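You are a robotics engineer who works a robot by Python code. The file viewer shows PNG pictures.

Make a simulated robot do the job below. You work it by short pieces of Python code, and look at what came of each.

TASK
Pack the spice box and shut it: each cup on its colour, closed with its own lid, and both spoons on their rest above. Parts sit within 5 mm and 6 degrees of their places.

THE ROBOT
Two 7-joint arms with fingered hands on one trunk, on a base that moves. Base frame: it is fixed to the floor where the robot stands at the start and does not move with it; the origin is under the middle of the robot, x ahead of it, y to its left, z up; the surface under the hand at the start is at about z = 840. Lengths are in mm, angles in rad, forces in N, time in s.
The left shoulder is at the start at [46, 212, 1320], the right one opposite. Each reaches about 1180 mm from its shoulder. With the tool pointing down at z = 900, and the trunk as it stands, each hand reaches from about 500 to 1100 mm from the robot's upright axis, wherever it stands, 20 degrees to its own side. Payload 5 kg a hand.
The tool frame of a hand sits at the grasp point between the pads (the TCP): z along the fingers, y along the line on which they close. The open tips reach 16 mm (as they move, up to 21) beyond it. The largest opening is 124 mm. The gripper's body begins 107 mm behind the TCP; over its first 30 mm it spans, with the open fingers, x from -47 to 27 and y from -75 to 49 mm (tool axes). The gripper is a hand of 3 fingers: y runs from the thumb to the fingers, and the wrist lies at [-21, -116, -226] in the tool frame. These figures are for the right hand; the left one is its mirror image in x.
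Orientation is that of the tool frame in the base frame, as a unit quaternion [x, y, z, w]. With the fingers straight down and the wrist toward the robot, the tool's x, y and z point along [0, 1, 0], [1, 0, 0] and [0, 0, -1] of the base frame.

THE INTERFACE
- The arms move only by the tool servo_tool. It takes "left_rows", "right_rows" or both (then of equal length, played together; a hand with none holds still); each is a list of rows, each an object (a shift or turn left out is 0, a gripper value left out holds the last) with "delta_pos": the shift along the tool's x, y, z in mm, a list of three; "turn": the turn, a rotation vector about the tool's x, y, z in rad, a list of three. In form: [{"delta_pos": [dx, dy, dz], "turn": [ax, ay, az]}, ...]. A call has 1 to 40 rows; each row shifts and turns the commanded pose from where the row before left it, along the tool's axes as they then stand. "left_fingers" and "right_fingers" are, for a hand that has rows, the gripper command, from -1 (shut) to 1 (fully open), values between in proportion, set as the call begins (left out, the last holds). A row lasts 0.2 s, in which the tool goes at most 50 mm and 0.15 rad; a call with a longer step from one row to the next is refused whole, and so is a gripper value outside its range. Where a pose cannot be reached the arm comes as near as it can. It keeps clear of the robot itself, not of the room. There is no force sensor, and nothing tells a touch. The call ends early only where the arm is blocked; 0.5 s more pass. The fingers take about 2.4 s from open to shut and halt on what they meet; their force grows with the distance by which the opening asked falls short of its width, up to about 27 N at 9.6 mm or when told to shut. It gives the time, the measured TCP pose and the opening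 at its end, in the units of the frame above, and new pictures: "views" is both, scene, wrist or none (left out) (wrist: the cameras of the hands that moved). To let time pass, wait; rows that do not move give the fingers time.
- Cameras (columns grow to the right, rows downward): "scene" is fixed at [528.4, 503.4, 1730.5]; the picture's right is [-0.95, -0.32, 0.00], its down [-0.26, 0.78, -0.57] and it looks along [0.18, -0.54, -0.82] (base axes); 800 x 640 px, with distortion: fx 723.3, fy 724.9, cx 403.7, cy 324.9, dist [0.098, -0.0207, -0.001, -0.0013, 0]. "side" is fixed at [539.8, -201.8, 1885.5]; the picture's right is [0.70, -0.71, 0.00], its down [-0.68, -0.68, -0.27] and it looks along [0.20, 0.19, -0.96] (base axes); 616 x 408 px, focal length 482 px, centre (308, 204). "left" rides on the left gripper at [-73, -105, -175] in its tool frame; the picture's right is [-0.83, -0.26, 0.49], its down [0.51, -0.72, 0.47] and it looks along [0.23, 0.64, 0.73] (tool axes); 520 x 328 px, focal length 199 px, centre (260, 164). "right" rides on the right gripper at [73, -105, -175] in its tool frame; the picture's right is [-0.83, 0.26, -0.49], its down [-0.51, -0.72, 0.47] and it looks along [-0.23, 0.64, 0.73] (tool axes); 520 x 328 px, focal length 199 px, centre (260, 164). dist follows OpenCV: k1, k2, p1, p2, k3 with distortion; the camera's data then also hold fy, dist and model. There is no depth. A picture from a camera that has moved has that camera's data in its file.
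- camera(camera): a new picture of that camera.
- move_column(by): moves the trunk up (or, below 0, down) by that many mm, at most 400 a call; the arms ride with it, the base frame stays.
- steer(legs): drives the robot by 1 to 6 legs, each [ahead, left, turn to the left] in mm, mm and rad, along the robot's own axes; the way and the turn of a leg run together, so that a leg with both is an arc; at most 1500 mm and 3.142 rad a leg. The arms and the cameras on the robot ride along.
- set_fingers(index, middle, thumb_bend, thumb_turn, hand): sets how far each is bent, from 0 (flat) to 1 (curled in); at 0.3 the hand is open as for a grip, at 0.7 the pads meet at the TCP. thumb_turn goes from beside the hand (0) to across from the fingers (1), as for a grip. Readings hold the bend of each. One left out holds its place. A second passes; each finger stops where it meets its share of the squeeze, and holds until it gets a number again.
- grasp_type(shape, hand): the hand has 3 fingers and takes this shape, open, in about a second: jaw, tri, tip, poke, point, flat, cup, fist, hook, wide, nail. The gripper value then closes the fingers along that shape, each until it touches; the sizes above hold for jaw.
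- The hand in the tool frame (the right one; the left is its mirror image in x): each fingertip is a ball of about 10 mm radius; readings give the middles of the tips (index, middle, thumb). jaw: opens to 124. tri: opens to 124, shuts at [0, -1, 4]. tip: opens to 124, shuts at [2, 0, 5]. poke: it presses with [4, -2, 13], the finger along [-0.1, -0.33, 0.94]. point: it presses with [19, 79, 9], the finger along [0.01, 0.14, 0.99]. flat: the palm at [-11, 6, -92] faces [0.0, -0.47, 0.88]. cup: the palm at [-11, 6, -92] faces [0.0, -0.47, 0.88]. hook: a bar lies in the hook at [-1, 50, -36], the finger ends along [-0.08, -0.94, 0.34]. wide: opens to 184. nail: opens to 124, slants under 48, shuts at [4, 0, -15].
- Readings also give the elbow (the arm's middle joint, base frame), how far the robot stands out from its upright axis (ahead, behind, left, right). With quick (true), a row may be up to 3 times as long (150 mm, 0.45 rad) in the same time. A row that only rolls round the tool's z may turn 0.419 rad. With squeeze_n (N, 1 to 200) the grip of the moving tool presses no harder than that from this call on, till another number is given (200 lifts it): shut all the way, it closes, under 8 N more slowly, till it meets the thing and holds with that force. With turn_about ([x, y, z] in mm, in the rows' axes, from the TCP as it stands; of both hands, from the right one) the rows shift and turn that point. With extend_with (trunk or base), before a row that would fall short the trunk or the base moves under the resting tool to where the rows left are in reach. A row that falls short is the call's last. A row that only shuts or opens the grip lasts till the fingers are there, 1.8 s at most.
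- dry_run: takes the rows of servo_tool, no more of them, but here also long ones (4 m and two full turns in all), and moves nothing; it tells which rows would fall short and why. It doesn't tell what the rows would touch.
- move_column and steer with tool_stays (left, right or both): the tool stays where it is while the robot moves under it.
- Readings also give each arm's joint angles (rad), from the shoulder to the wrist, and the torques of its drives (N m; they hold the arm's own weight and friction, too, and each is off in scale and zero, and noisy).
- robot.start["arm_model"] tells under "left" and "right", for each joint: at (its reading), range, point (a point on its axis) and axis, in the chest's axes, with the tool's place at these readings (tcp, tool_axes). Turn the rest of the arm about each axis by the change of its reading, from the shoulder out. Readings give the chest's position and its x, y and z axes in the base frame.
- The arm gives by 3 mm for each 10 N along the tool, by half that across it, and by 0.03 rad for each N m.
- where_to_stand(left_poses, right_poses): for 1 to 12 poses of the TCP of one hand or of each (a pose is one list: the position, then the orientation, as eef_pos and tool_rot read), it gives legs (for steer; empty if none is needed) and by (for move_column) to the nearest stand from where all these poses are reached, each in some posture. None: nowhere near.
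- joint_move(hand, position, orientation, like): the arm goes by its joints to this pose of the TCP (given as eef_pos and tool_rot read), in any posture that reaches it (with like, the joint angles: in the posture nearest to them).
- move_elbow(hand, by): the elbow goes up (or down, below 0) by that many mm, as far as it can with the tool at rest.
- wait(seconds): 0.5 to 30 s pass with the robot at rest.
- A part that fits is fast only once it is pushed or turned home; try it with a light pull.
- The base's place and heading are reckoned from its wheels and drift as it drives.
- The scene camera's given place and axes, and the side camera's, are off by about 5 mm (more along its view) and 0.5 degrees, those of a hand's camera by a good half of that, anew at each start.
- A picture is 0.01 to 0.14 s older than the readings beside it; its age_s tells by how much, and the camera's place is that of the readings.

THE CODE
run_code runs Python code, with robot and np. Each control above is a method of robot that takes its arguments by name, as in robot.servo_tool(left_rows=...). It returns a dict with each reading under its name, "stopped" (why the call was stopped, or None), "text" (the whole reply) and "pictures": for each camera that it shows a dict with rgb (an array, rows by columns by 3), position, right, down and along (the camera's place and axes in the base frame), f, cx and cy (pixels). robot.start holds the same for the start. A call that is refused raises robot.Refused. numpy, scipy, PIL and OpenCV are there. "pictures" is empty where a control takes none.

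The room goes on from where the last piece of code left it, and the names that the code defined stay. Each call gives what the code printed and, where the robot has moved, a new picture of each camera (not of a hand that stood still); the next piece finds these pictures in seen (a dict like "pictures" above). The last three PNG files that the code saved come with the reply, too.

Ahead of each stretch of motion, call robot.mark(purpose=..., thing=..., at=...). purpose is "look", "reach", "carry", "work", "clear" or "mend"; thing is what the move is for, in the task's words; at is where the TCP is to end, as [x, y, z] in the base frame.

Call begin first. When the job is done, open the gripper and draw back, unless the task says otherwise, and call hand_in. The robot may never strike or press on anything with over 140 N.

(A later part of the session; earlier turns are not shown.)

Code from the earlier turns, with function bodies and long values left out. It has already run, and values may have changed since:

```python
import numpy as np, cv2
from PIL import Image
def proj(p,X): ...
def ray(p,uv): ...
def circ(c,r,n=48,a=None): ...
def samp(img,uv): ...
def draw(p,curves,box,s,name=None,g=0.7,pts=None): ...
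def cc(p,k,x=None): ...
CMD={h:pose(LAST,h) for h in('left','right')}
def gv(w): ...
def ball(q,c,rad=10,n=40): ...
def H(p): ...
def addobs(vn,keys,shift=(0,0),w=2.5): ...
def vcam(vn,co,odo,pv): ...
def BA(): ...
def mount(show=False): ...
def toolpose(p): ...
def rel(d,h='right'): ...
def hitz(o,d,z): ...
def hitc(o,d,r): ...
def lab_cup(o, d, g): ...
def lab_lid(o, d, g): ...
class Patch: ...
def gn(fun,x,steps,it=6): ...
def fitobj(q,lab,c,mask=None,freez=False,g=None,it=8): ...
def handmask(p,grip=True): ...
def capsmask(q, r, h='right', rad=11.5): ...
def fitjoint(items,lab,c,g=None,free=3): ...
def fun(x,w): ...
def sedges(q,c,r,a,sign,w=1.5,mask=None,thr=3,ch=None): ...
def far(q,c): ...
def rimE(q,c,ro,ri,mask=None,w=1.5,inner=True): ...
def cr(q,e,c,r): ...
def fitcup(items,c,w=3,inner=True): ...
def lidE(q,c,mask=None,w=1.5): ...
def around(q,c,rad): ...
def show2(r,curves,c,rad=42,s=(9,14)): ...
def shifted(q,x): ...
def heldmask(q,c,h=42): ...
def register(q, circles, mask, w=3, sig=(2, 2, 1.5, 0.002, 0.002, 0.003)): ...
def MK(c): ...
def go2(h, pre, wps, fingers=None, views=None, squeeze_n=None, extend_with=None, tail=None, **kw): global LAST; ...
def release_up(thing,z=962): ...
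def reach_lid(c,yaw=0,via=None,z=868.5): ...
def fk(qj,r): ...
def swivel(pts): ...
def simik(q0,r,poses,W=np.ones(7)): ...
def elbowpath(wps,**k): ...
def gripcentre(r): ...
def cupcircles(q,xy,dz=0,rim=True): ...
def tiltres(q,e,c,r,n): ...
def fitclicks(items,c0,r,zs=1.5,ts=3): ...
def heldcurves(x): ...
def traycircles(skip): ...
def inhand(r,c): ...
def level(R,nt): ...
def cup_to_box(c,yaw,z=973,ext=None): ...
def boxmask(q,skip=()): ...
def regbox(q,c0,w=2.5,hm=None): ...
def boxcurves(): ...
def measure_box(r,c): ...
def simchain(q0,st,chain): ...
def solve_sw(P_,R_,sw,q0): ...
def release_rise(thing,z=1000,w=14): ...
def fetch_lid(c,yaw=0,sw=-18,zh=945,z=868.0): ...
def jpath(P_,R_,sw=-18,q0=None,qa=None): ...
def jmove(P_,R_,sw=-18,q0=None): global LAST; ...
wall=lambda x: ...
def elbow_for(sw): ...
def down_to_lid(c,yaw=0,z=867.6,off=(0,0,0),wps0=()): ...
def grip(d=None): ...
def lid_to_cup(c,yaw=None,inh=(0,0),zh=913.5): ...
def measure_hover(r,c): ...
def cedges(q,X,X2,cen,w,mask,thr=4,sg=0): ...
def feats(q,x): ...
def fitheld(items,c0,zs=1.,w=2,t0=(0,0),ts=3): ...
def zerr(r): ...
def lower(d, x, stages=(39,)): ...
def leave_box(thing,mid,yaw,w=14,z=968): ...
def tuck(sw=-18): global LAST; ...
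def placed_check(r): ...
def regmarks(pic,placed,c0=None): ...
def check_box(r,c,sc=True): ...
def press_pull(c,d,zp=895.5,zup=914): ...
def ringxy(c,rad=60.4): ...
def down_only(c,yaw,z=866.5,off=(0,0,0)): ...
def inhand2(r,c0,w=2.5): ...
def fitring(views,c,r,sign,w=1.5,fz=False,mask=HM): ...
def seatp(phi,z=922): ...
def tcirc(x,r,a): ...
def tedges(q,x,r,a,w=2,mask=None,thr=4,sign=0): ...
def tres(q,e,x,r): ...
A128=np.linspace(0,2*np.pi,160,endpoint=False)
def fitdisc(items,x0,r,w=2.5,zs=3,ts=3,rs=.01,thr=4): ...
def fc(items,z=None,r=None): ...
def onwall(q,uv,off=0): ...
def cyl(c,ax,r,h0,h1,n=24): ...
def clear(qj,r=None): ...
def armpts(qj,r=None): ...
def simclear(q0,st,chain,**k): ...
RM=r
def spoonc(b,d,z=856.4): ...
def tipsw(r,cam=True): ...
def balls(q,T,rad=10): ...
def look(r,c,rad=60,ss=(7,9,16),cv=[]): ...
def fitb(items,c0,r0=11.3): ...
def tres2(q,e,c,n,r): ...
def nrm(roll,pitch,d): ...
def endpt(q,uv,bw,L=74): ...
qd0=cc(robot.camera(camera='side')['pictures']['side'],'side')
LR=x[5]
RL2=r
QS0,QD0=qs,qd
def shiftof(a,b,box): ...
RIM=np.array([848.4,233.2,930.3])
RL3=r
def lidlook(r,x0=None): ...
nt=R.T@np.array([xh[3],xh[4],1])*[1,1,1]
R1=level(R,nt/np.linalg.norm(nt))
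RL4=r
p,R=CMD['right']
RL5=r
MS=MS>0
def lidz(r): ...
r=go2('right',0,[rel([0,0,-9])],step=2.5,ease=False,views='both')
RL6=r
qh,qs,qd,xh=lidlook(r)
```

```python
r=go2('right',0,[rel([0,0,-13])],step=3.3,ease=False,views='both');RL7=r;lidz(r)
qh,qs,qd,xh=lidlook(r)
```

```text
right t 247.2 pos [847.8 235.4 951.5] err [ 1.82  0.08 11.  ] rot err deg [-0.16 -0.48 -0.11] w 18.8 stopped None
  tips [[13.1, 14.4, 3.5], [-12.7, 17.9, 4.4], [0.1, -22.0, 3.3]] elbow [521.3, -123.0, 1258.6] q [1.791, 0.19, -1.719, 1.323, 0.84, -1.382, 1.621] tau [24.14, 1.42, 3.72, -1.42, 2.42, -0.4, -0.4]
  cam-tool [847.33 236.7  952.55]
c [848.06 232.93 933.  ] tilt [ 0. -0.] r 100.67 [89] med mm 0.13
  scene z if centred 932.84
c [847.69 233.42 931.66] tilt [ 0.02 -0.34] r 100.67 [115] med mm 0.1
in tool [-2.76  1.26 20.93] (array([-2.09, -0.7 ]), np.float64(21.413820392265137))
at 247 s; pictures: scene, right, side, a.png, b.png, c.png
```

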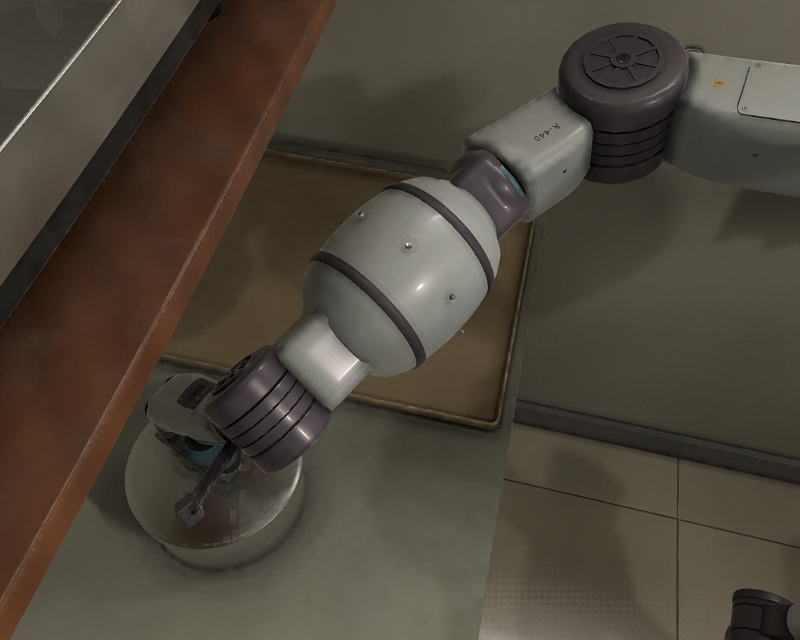

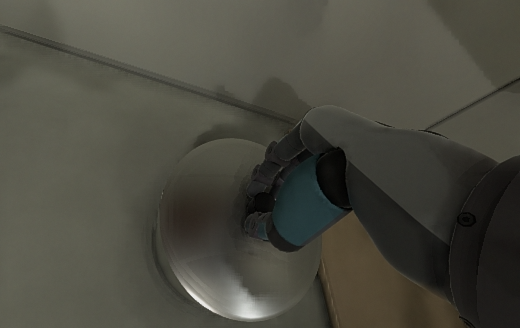

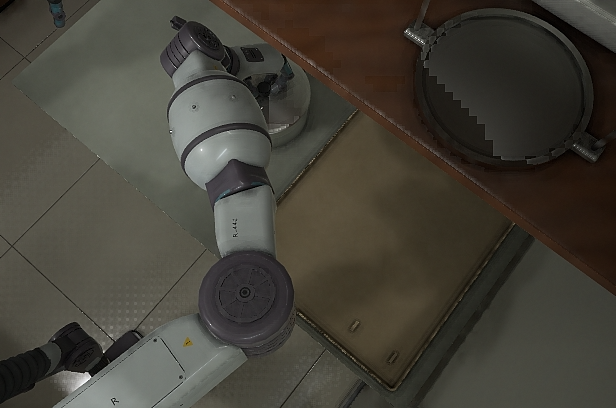

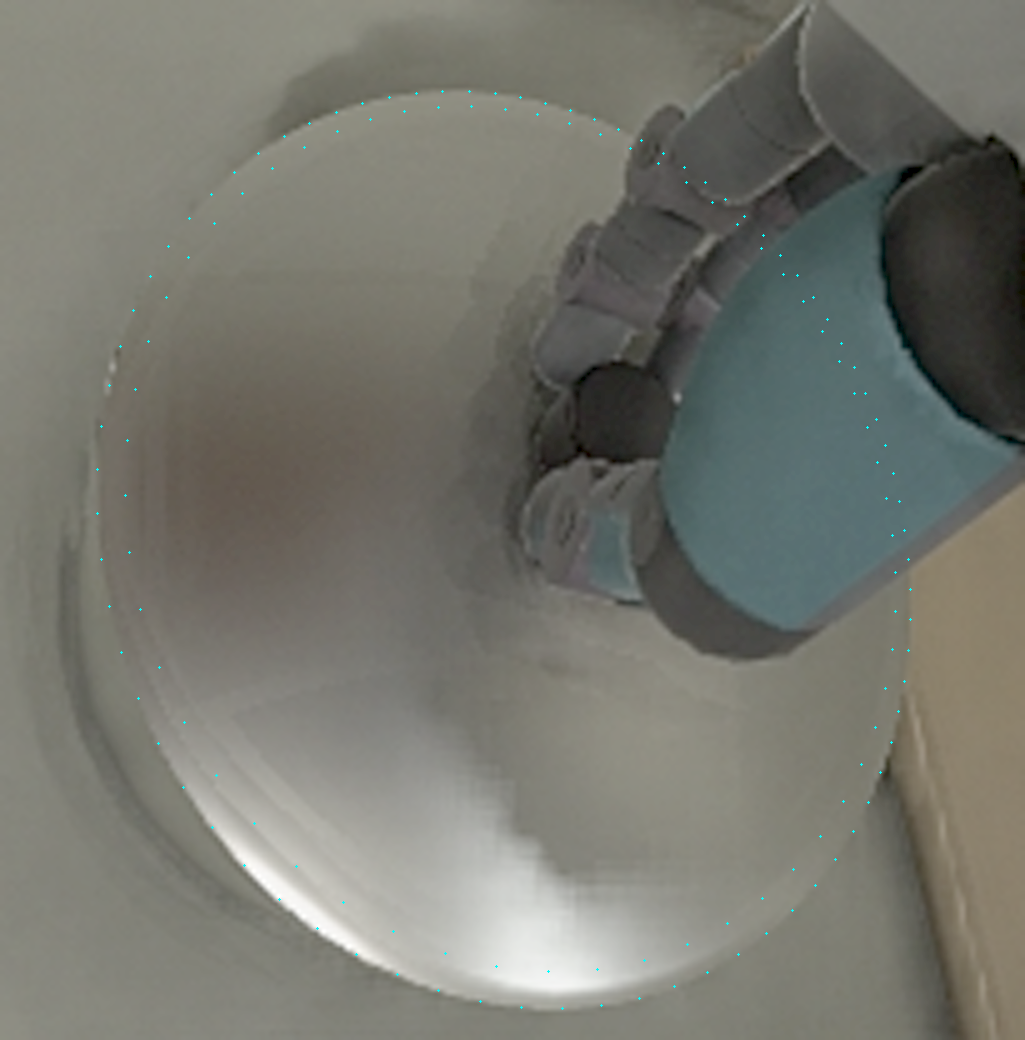

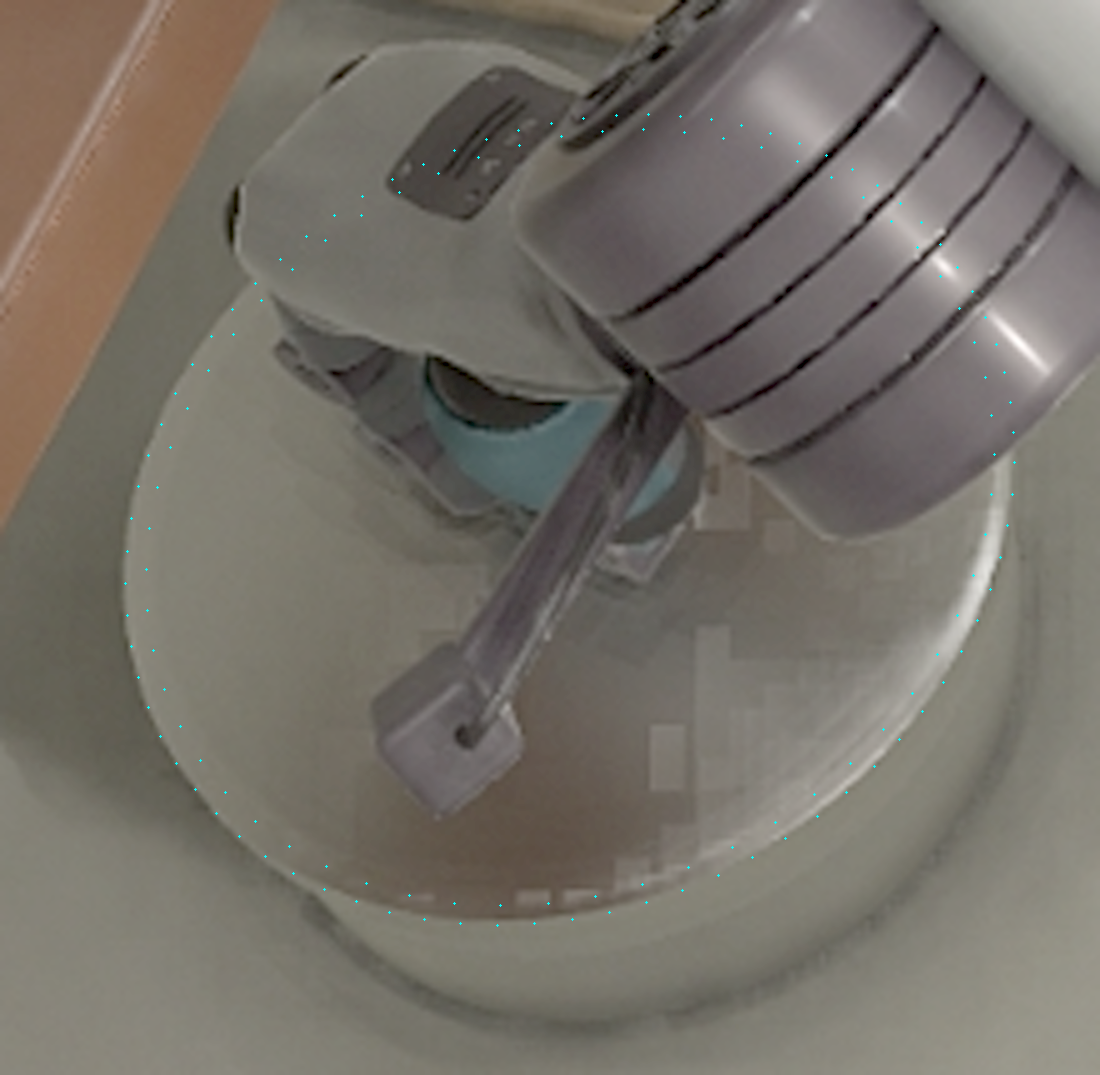

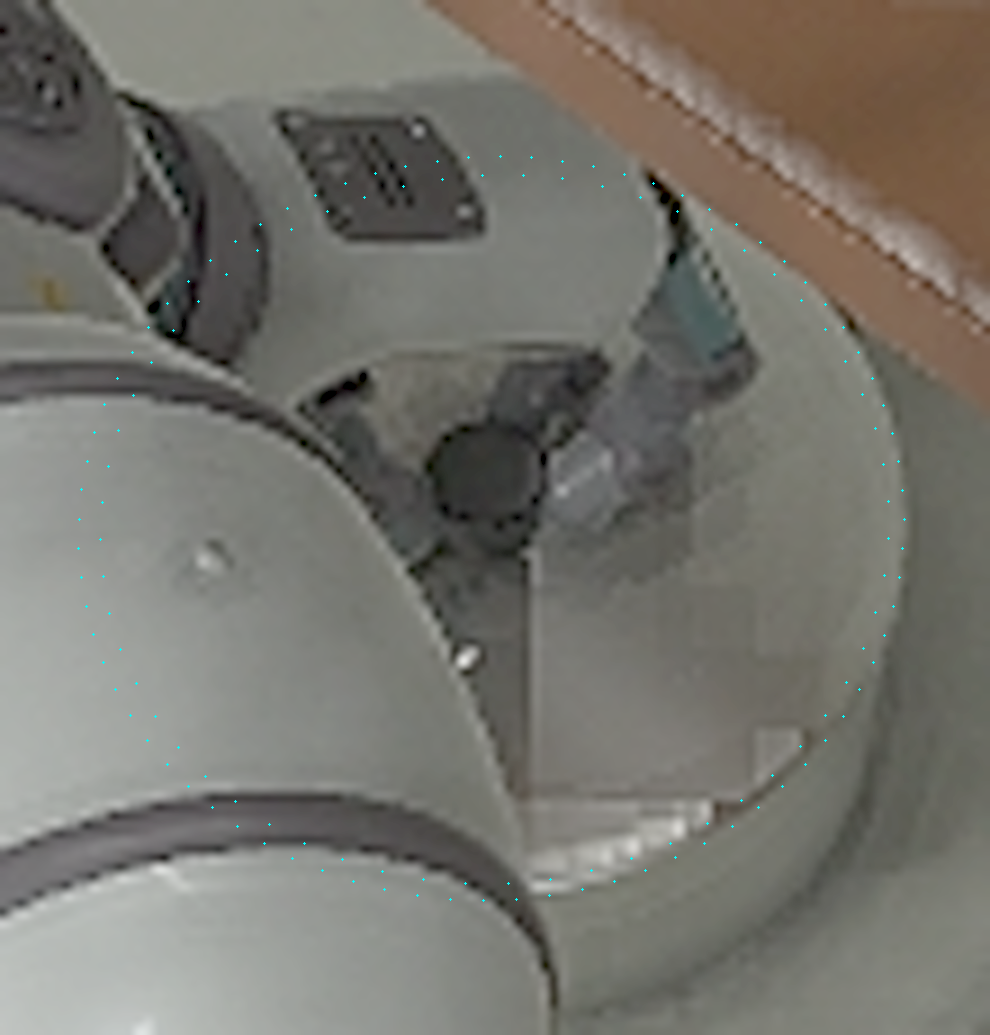

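```python
r=go2('right',0,[rel([0,0,-6.5])],step=3.3,ease=False,views='both');RL8=r;lidz(r)
p,R=CMD['right'];print(p)
r=go2('right',0,[([p[0],p[1],961.0],R)],step=7,views='both');RL9=r;lidz(r)
qh,qs,qd,xh=lidlook(r)
```

```text
right t 248.0 pos [848.9 235.9 951.3] err [ 2.92  0.58 17.3 ] rot err deg [ 0.31 -0.15 -0.04] w 19.6 stopped None
  tips [[13.1, 14.4, 3.5], [-12.7, 17.9, 4.4], [0.1, -22.0, 3.3]] elbow [519.9, -120.9, 1255.5] q [1.785, 0.19, -1.712, 1.314, 0.843, -1.377, 1.614] tau [17.03, 2.89, -1.11, -2.15, 3.09, -0.4, -0.45]
  cam-tool [848.77 236.31 951.14]
c [848.06 232.92 933.  ] tilt [ 0. -0.] r 100.67 [89] med mm 0.12
  scene z if centred 932.84
[845.98 235.32 934.  ]
right t 250.1 pos [847.3 235.4 956.3] err [ 1.32  0.08 -4.7 ] rot err deg [-0.26 -0.14 -0.11] w 19.0 stopped None
  tips [[11.9, 14.1, 4.6], [-12.7, 17.9, 4.4], [0.1, -22.0, 3.3]] elbow [520.8, -121.5, 1267.1] q [1.798, 0.192, -1.717, 1.33, 0.85, -1.393, 1.62] tau [45.8, 0.18, 14.22, -0.85, -1.51, 0.29, 0.18]
  cam-tool [847.13 236.8  956.84]
c [849.82 232.01 933.  ] tilt [-0. -0.] r 100.68 [89] med mm 0.2
  scene z if centred 936.51
c [847.64 233.31 935.45] tilt [ 0.14 -0.61] r 100.67 [116] med mm 0.1
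in tool [-2.81  1.58 21.44] (array([-3.03, -1.  ]), np.float64(21.231696906657053))
at 250 s; pictures: scene, right, side, a.png, b.png, c.png
```

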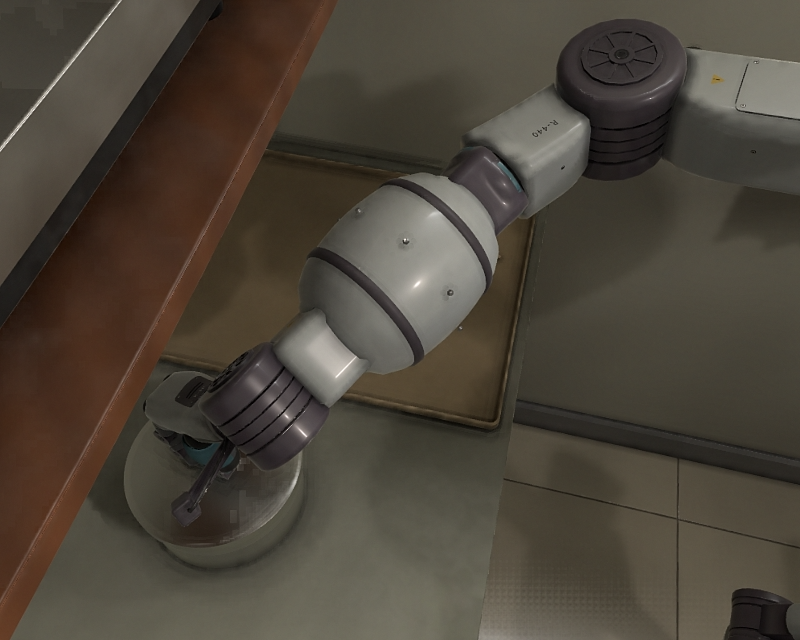

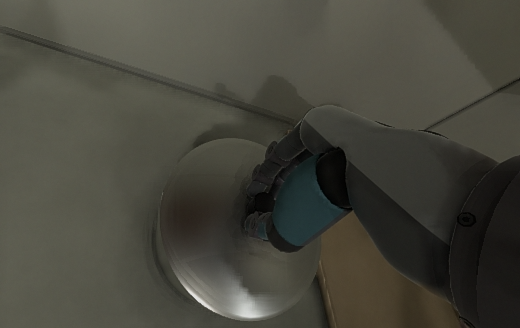

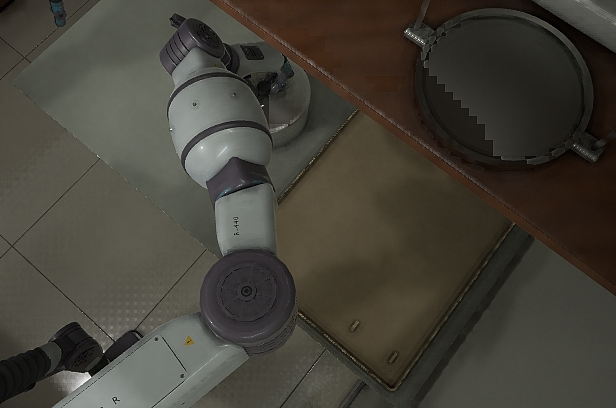

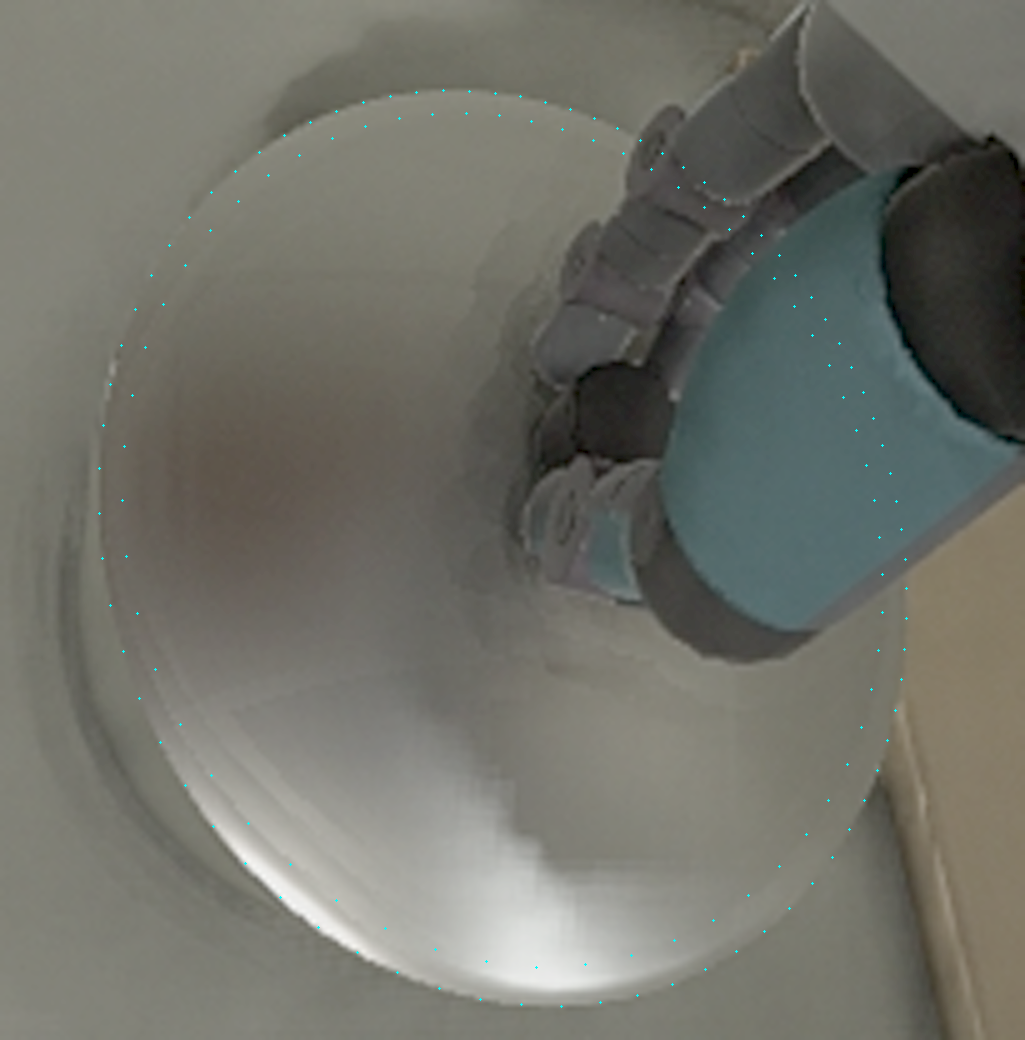

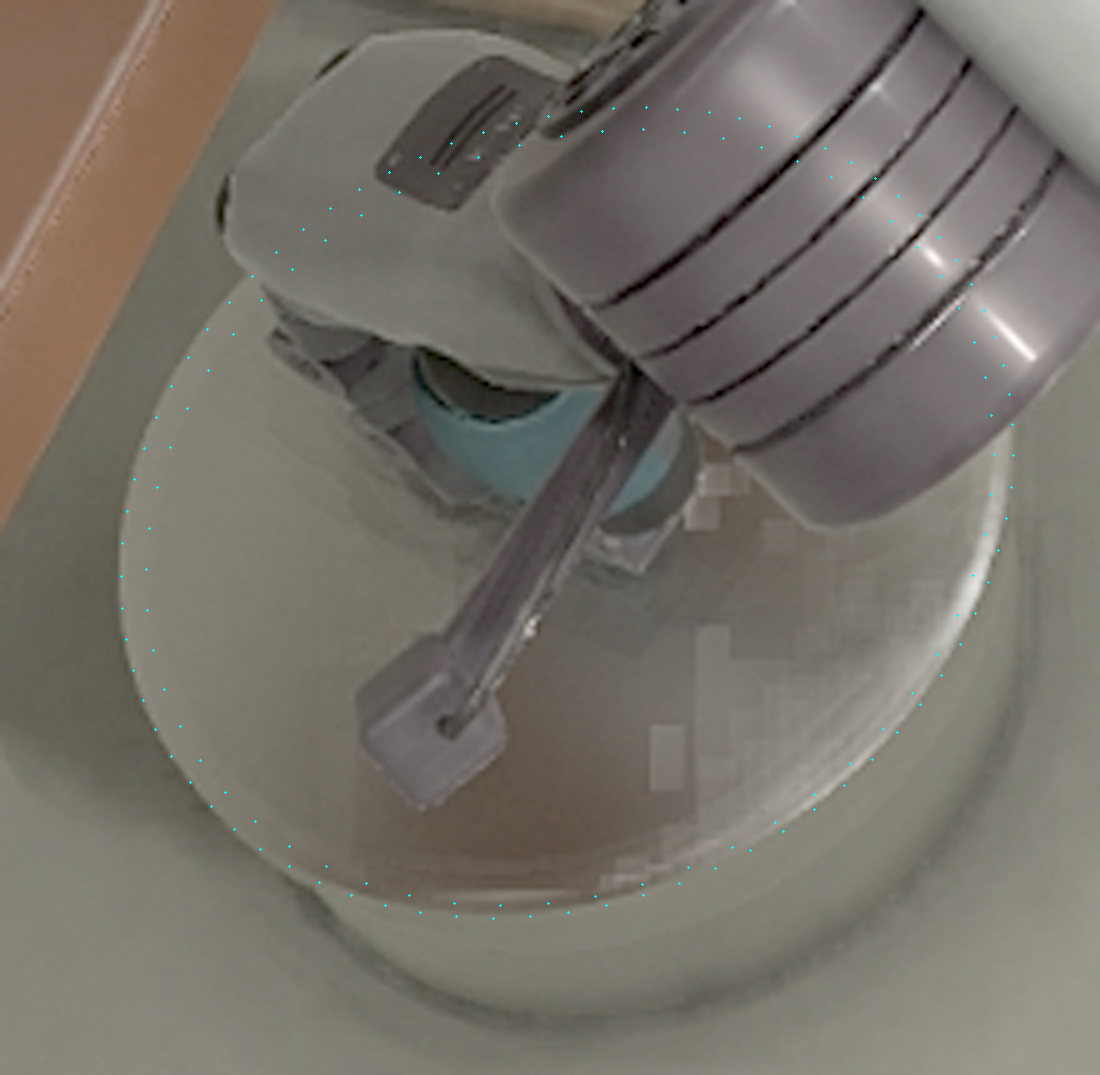

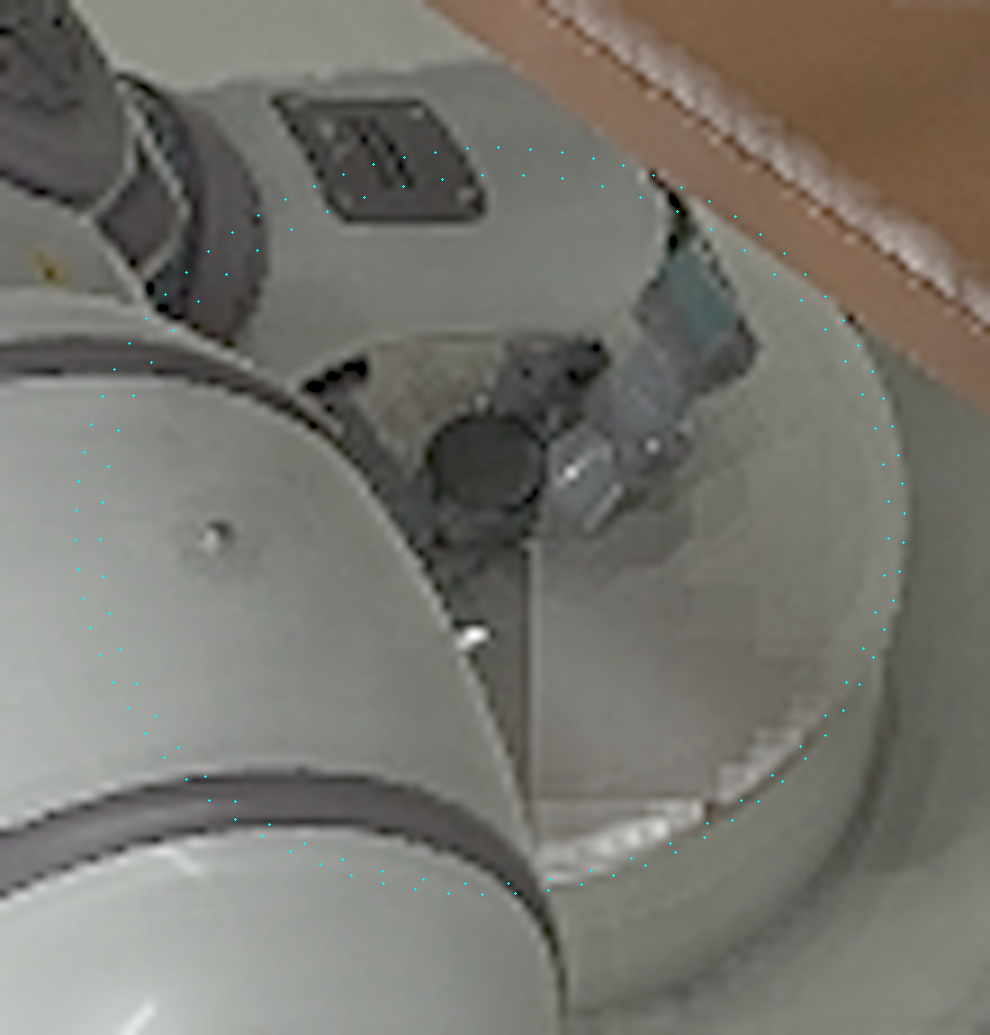

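```python
def crop(r,k,b,s):
    im=r['pictures'][k]['rgb'][b[1]:b[3],b[0]:b[2]].astype(float);im=(im-im.mean())*3+128;return cv2.resize(np.clip(im,0,255).astype(np.uint8),None,fx=s,fy=s,interpolation=cv2.INTER_CUBIC)
b=(150,515,290,585)
Image.fromarray(np.vstack([np.hstack([crop(RL2,'scene',b,5),crop(RL6,'scene',b,5)]),np.hstack([crop(RL7,'scene',b,5),crop(RL8,'scene',b,5)]),np.hstack([crop(RL9,'scene',b,5),crop(RL5,'scene',b,5)])])).save('a.png')
pl=robot.camera(camera='left')['pictures']['left'];Image.fromarray(cv2.resize((255*(pl['rgb'][0:140,370:520]/255.)**.55).astype(np.uint8),None,fx=7,fy=7,interpolation=cv2.INTER_CUBIC)).save('b.png')
for nm,rr in(('3',RL3),('4',RL4),('5',RL5),('6',RL6),('7',RL7),('8',RL8),('9',RL9)): print(nm,rr['right_eef_pos'],rr['right_joint torques'])
q=cc(RM['pictures']['right'],'right');draw(q,[circ([*RIM[:2],z],96.3,90) for z in(930.3,919.3,904)],(16,25,220,200),6,'c.png',g=.55);
```

```text
3 [849.0, 234.4, 982.2] [44.08, 1.31, 14.27, -2.09, -1.41, 0.35, 0.21]
4 [847.0, 233.9, 967.5] [45.56, 2.21, 14.55, -2.45, -1.43, 0.28, 0.1]
5 [847.2, 236.1, 957.0] [45.43, 1.75, 14.45, -1.82, -1.55, 0.21, 0.19]
6 [845.0, 235.9, 955.5] [36.95, 0.42, 9.85, -2.73, -0.12, 0.17, 0.08]
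7 [847.8, 235.4, 951.5] [24.14, 1.42, 3.72, -1.42, 2.42, -0.4, -0.4]
8 [848.9, 235.9, 951.3] [17.03, 2.89, -1.11, -2.15, 3.09, -0.4, -0.45]
9 [847.3, 235.4, 956.3] [45.8, 0.18, 14.22, -0.85, -1.51, 0.29, 0.18]
at 250 s; pictures: a.png, b.png, c.png
```

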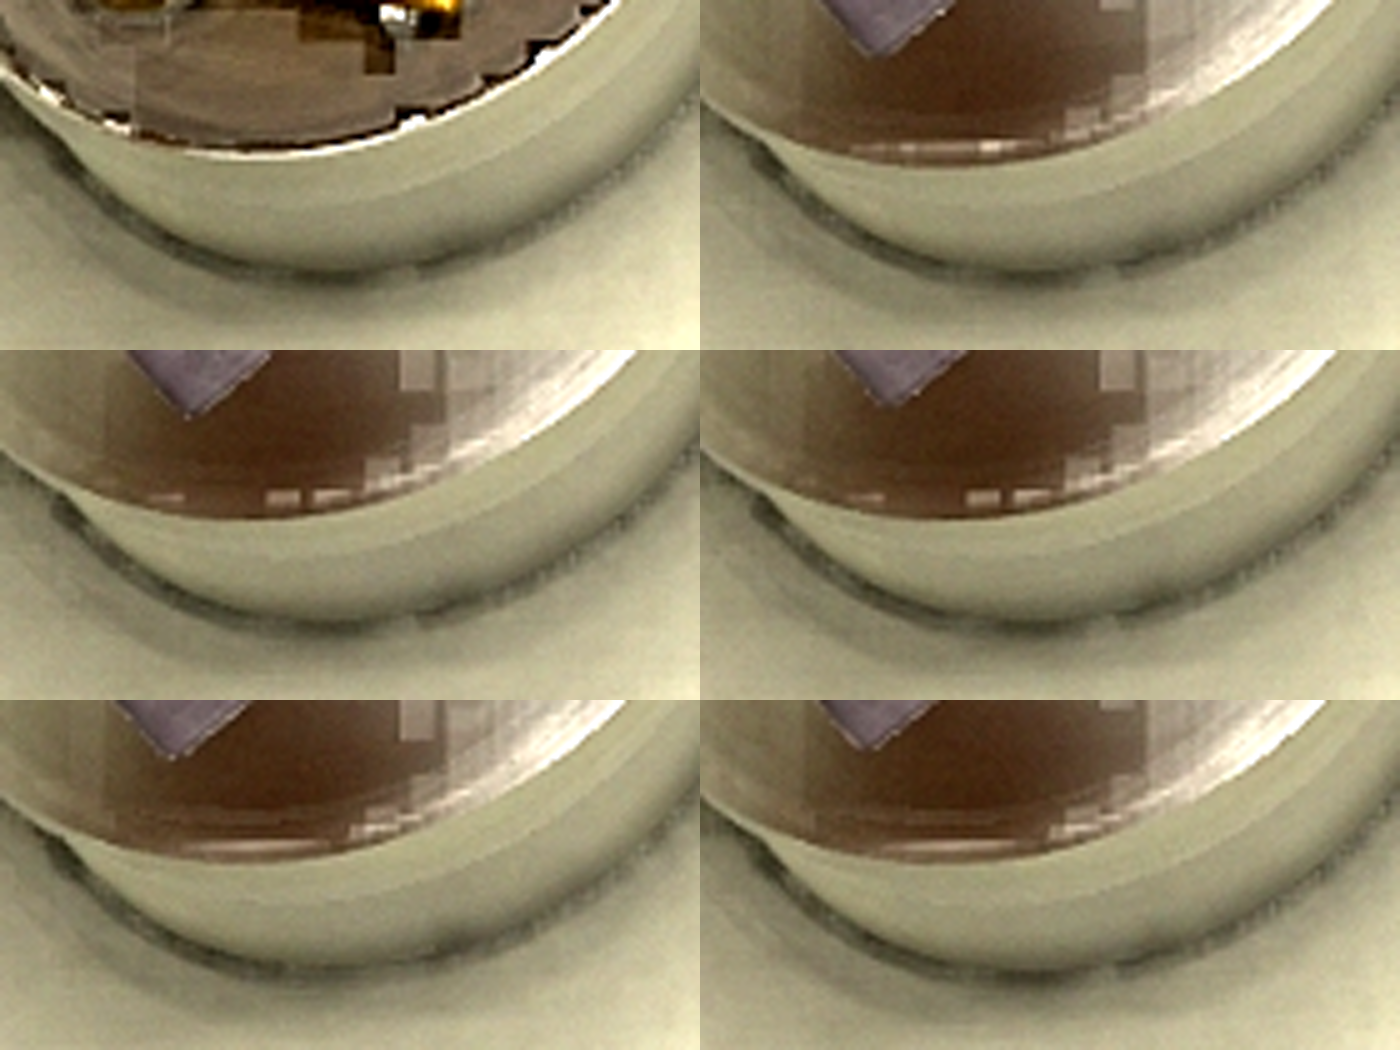

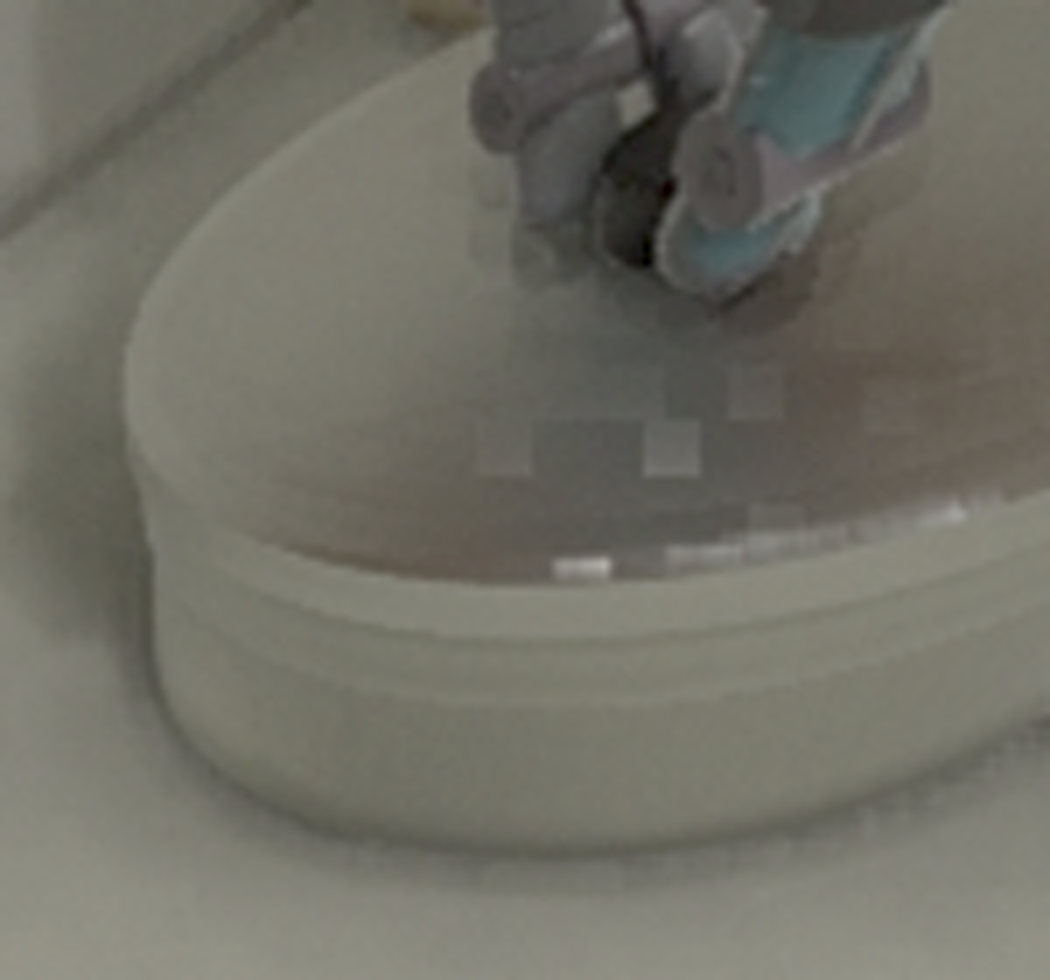

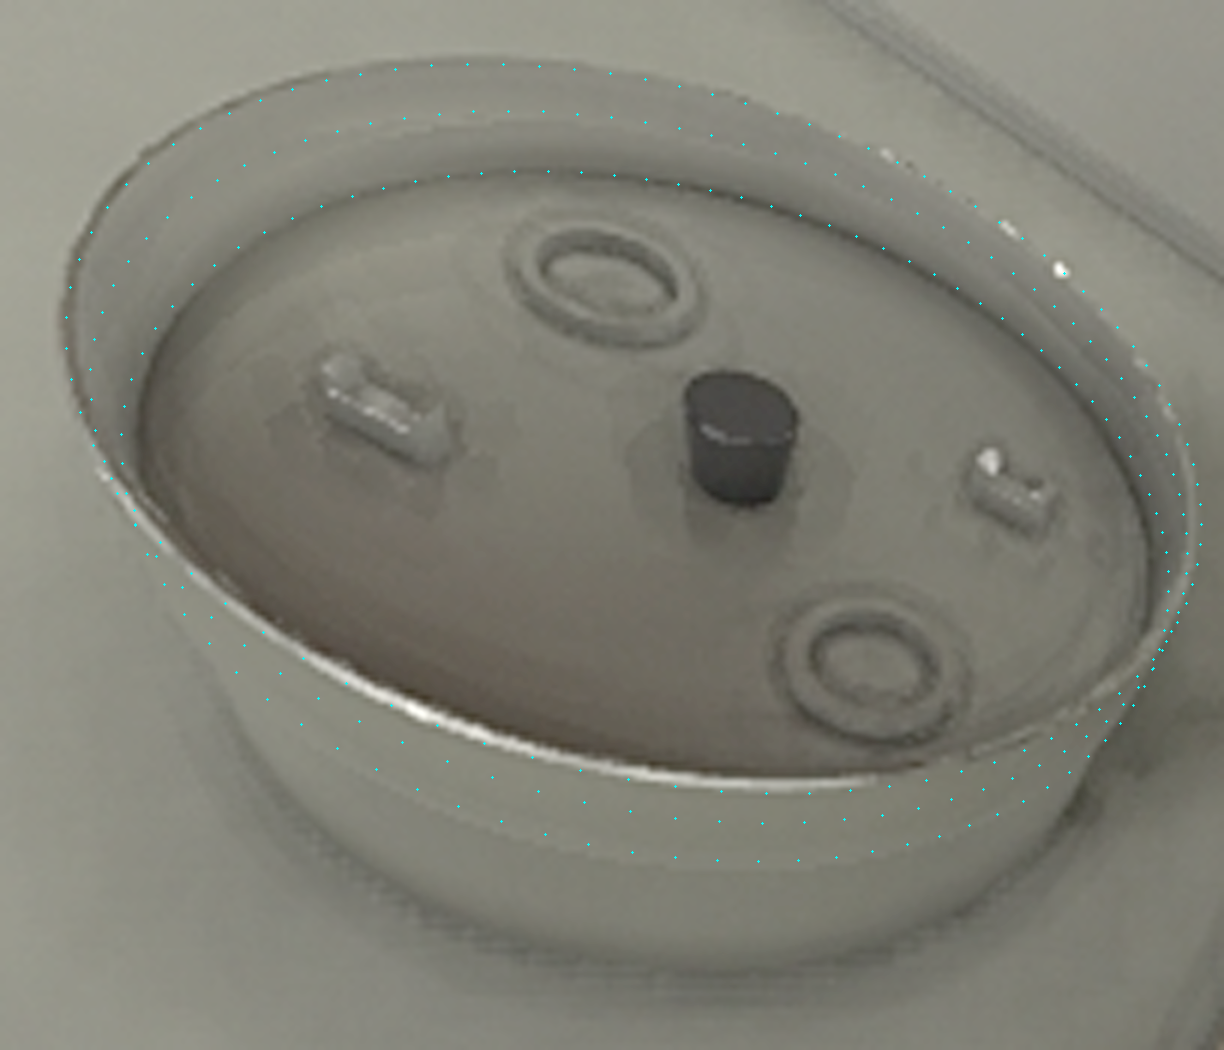

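```python
import matplotlib;matplotlib.use('Agg');import matplotlib.pyplot as plt
fig,ax=plt.subplots(1,3,figsize=(18,7))
zs=np.arange(825,945,.25)
for nm,rr in(('open',RL2),('5 hover',RL5),('6 10N',RL6),('7 26N',RL7),('8 35N',RL8),('9 pull',RL9)):
    q=cc(rr['pictures']['scene'],'scene');a=np.radians(np.linspace(115,165,60))
    ax[0].plot(zs,[samp(q['rgb'],proj(q,circ([*RIM[:2],z],96.3,a=a))).mean() for z in zs],label=nm)
    if nm!='open':
        im=rr['pictures']['right']['rgb'].astype(float).mean(2);xs=np.arange(140,175);ax[1].plot(xs,im[232:248,140:175].mean(0),label=nm)
        q=cc(rr['pictures']['right'],'right');v=q['position'][:2]-RIM[:2];a0=np.arctan2(v[1],v[0]);a=a0+np.radians(np.linspace(-25,25,60))
        ax[2].plot(zs,[samp(q['rgb'],proj(q,circ([*RIM[:2],z],96.3,a=a))).mean() for z in zs],label=nm)
ax[0].set_ylim(55,125)
for a_ in ax:a_.legend();a_.grid()
plt.tight_layout();plt.savefig('a.png',dpi=90)
```

```text
Traceback (most recent call last):
  File "code143", line 2, in <module>
    import matplotlib;matplotlib.use('Agg');import matplotlib.pyplot as plt
    ^^^^^^^^^^^^^^^^^
ModuleNotFoundError: No module named 'matplotlib'
at 250 s; pictures: none, as the robot has not moved
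```

```python
def plot(curves,x,W=1500,Hh=420):
    im=np.full((Hh,W,3),255,np.uint8);cols_=[(0,0,0),(0,120,255),(0,170,0),(255,140,0),(160,0,200),(255,0,0),(0,200,200),(150,150,0)]
    for i,(nm,y) in enumerate(curves):
        y=np.array(y);y=(y-np.median(y))/np.median(y)
        P=np.c_[(x-x[0])/(x[-1]-x[0])*(W-1),Hh*.35-y*Hh*1.5].astype(np.int32);cv2.polylines(im,[P],False,cols_[i],1,cv2.LINE_AA);cv2.putText(im,nm,(W-150,Hh-150+18*i),0,.5,cols_[i],1)
    for t in range(int(np.ceil(x[0]/5)*5),int(x[-1]),5):
        u=int((t-x[0])/(x[-1]-x[0])*(W-1));cv2.line(im,(u,Hh-12),(u,Hh),(0,0,0));cv2.putText(im,str(t),(u-12,Hh-16),0,.4,(0,0,0),1)
    return im
zs=np.arange(820,935,.25)
def profs(lst):
    C1=[];C2=[];C3=[]
    for nm,rr in lst:
        q=cc(rr['pictures']['scene'],'scene');a=np.radians(np.linspace(115,165,60))
        y=np.array([samp(q['rgb'],proj(q,circ([*RIM[:2],z],96.3,a=a))).mean() for z in zs]);C1.append((nm,y))
        q=cc(rr['pictures']['right'],'right');v=q['position'][:2]-RIM[:2];a0=np.arctan2(v[1],v[0]);a=a0+np.radians(np.linspace(-25,25,60))
        y2=np.array([samp(q['rgb'],proj(q,circ([*RIM[:2],z],96.3,a=a))).mean() for z in zs]);C2.append((nm,y2))
        m=(zs>825)&(zs<855);g=np.gradient(cv2.GaussianBlur(y[None],(0,0),3)[0]);m2=(zs>893)&(zs<912)
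        print(nm,'scene foot',zs[m][np.argmin(y[m])],'steepest',zs[m][np.argmax(g[m])],'band',zs[m2][np.argmax(g[m2])],'| hand foot',zs[m][np.argmin(y2[m])])
    Image.fromarray(np.vstack([plot(C1,zs),plot(C2,zs)])).save('a.png')
profs([('4',RL4),('5 hover',RL5),('6 10N',RL6),('7 26N',RL7),('8 35N',RL8),('9 pull',RL9)])
```

```text
4 scene foot 845.5 steepest 848.75 band 895.25 | hand foot 852.25
5 hover scene foot 845.5 steepest 848.5 band 895.25 | hand foot 853.5
6 10N scene foot 845.5 steepest 848.5 band 895.25 | hand foot 848.25
7 26N scene foot 845.5 steepest 848.25 band 895.25 | hand foot 848.0
8 35N scene foot 845.5 steepest 848.5 band 895.25 | hand foot 854.75
9 pull scene foot 848.25 steepest 851.25 band 897.5 | hand foot 853.0
at 250 s; pictures: a.png
```

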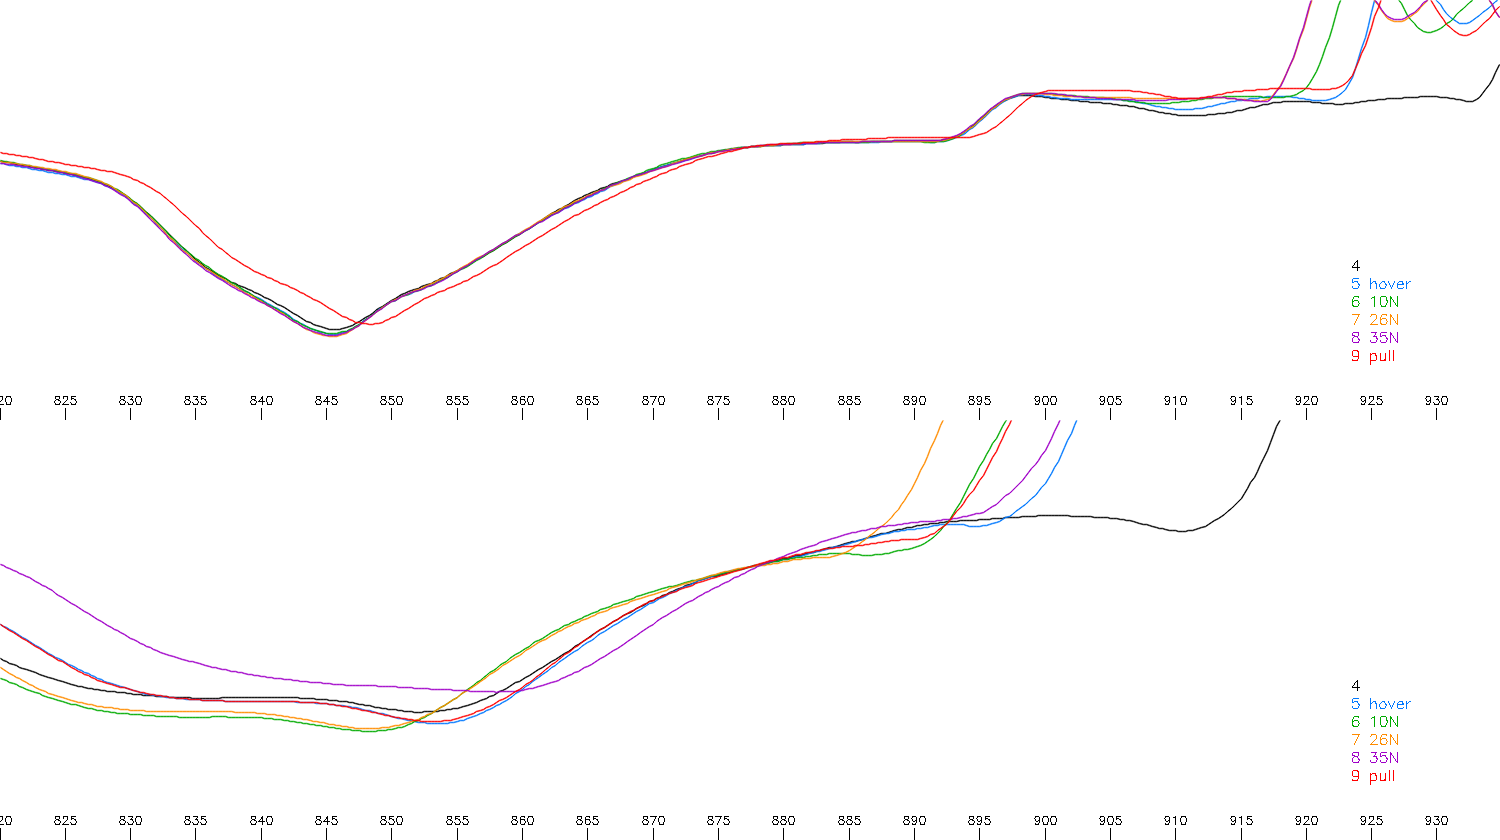

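```python
def sideprof(lst,angs):
    ims=[]
    for a0,a1 in angs:
        C=[]
        for nm,q in lst:
            a=np.radians(np.linspace(a0,a1,60));y=np.array([samp(q['rgb'],proj(q,circ([*RIM[:2],z],96.3,a=a))).mean() for z in zs]);C.append((nm,y))
        m=(zs>828)&(zs<885);sh=np.arange(-6,6.1,.25)
        def best(y0,y1):
            e=[]
            for s_ in sh:
                b=np.interp(zs[m]+s_,zs,y1);A_=np.c_[b,np.ones(m.sum())];e.append(np.linalg.lstsq(A_,y0[m],rcond=None)[1][0])
            return sh[np.argmin(e)]
        print((a0,a1),[(nm,best(C[0][1],y)) for nm,y in C[1:]]);ims.append(plot(C,zs,Hh=300))
    Image.fromarray(np.vstack(ims)).save('a.png')
QD9=qd
print('side');sideprof([('open',QD0),('open0',qd0),('pull',QD9)],[(235,255),(255,275),(275,295)])
print('scene');sideprof([(nm,cc(rr['pictures']['scene'],'scene')) for nm,rr in(('5',RL5),('8',RL8),('9',RL9))],[(85,105),(105,130),(130,155),(155,180),(180,198)])
```

```text
side
(235, 255) [('open0', np.float64(0.0)), ('pull', np.float64(-1.5))]
(255, 275) [('open0', np.float64(0.0)), ('pull', np.float64(-2.25))]
(275, 295) [('open0', np.float64(-0.25)), ('pull', np.float64(-4.25))]
scene
(85, 105) [('8', np.float64(0.25)), ('9', np.float64(2.5))]
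(105, 130) [('8', np.float64(0.25)), ('9', np.float64(3.75))]
(130, 155) [('8', np.float64(-0.25)), ('9', np.float64(2.75))]
(155, 180) [('8', np.float64(-0.25)), ('9', np.float64(2.0))]
(180, 198) [('8', np.float64(0.0)), ('9', np.float64(1.5))]
at 250 s; pictures: a.png
```

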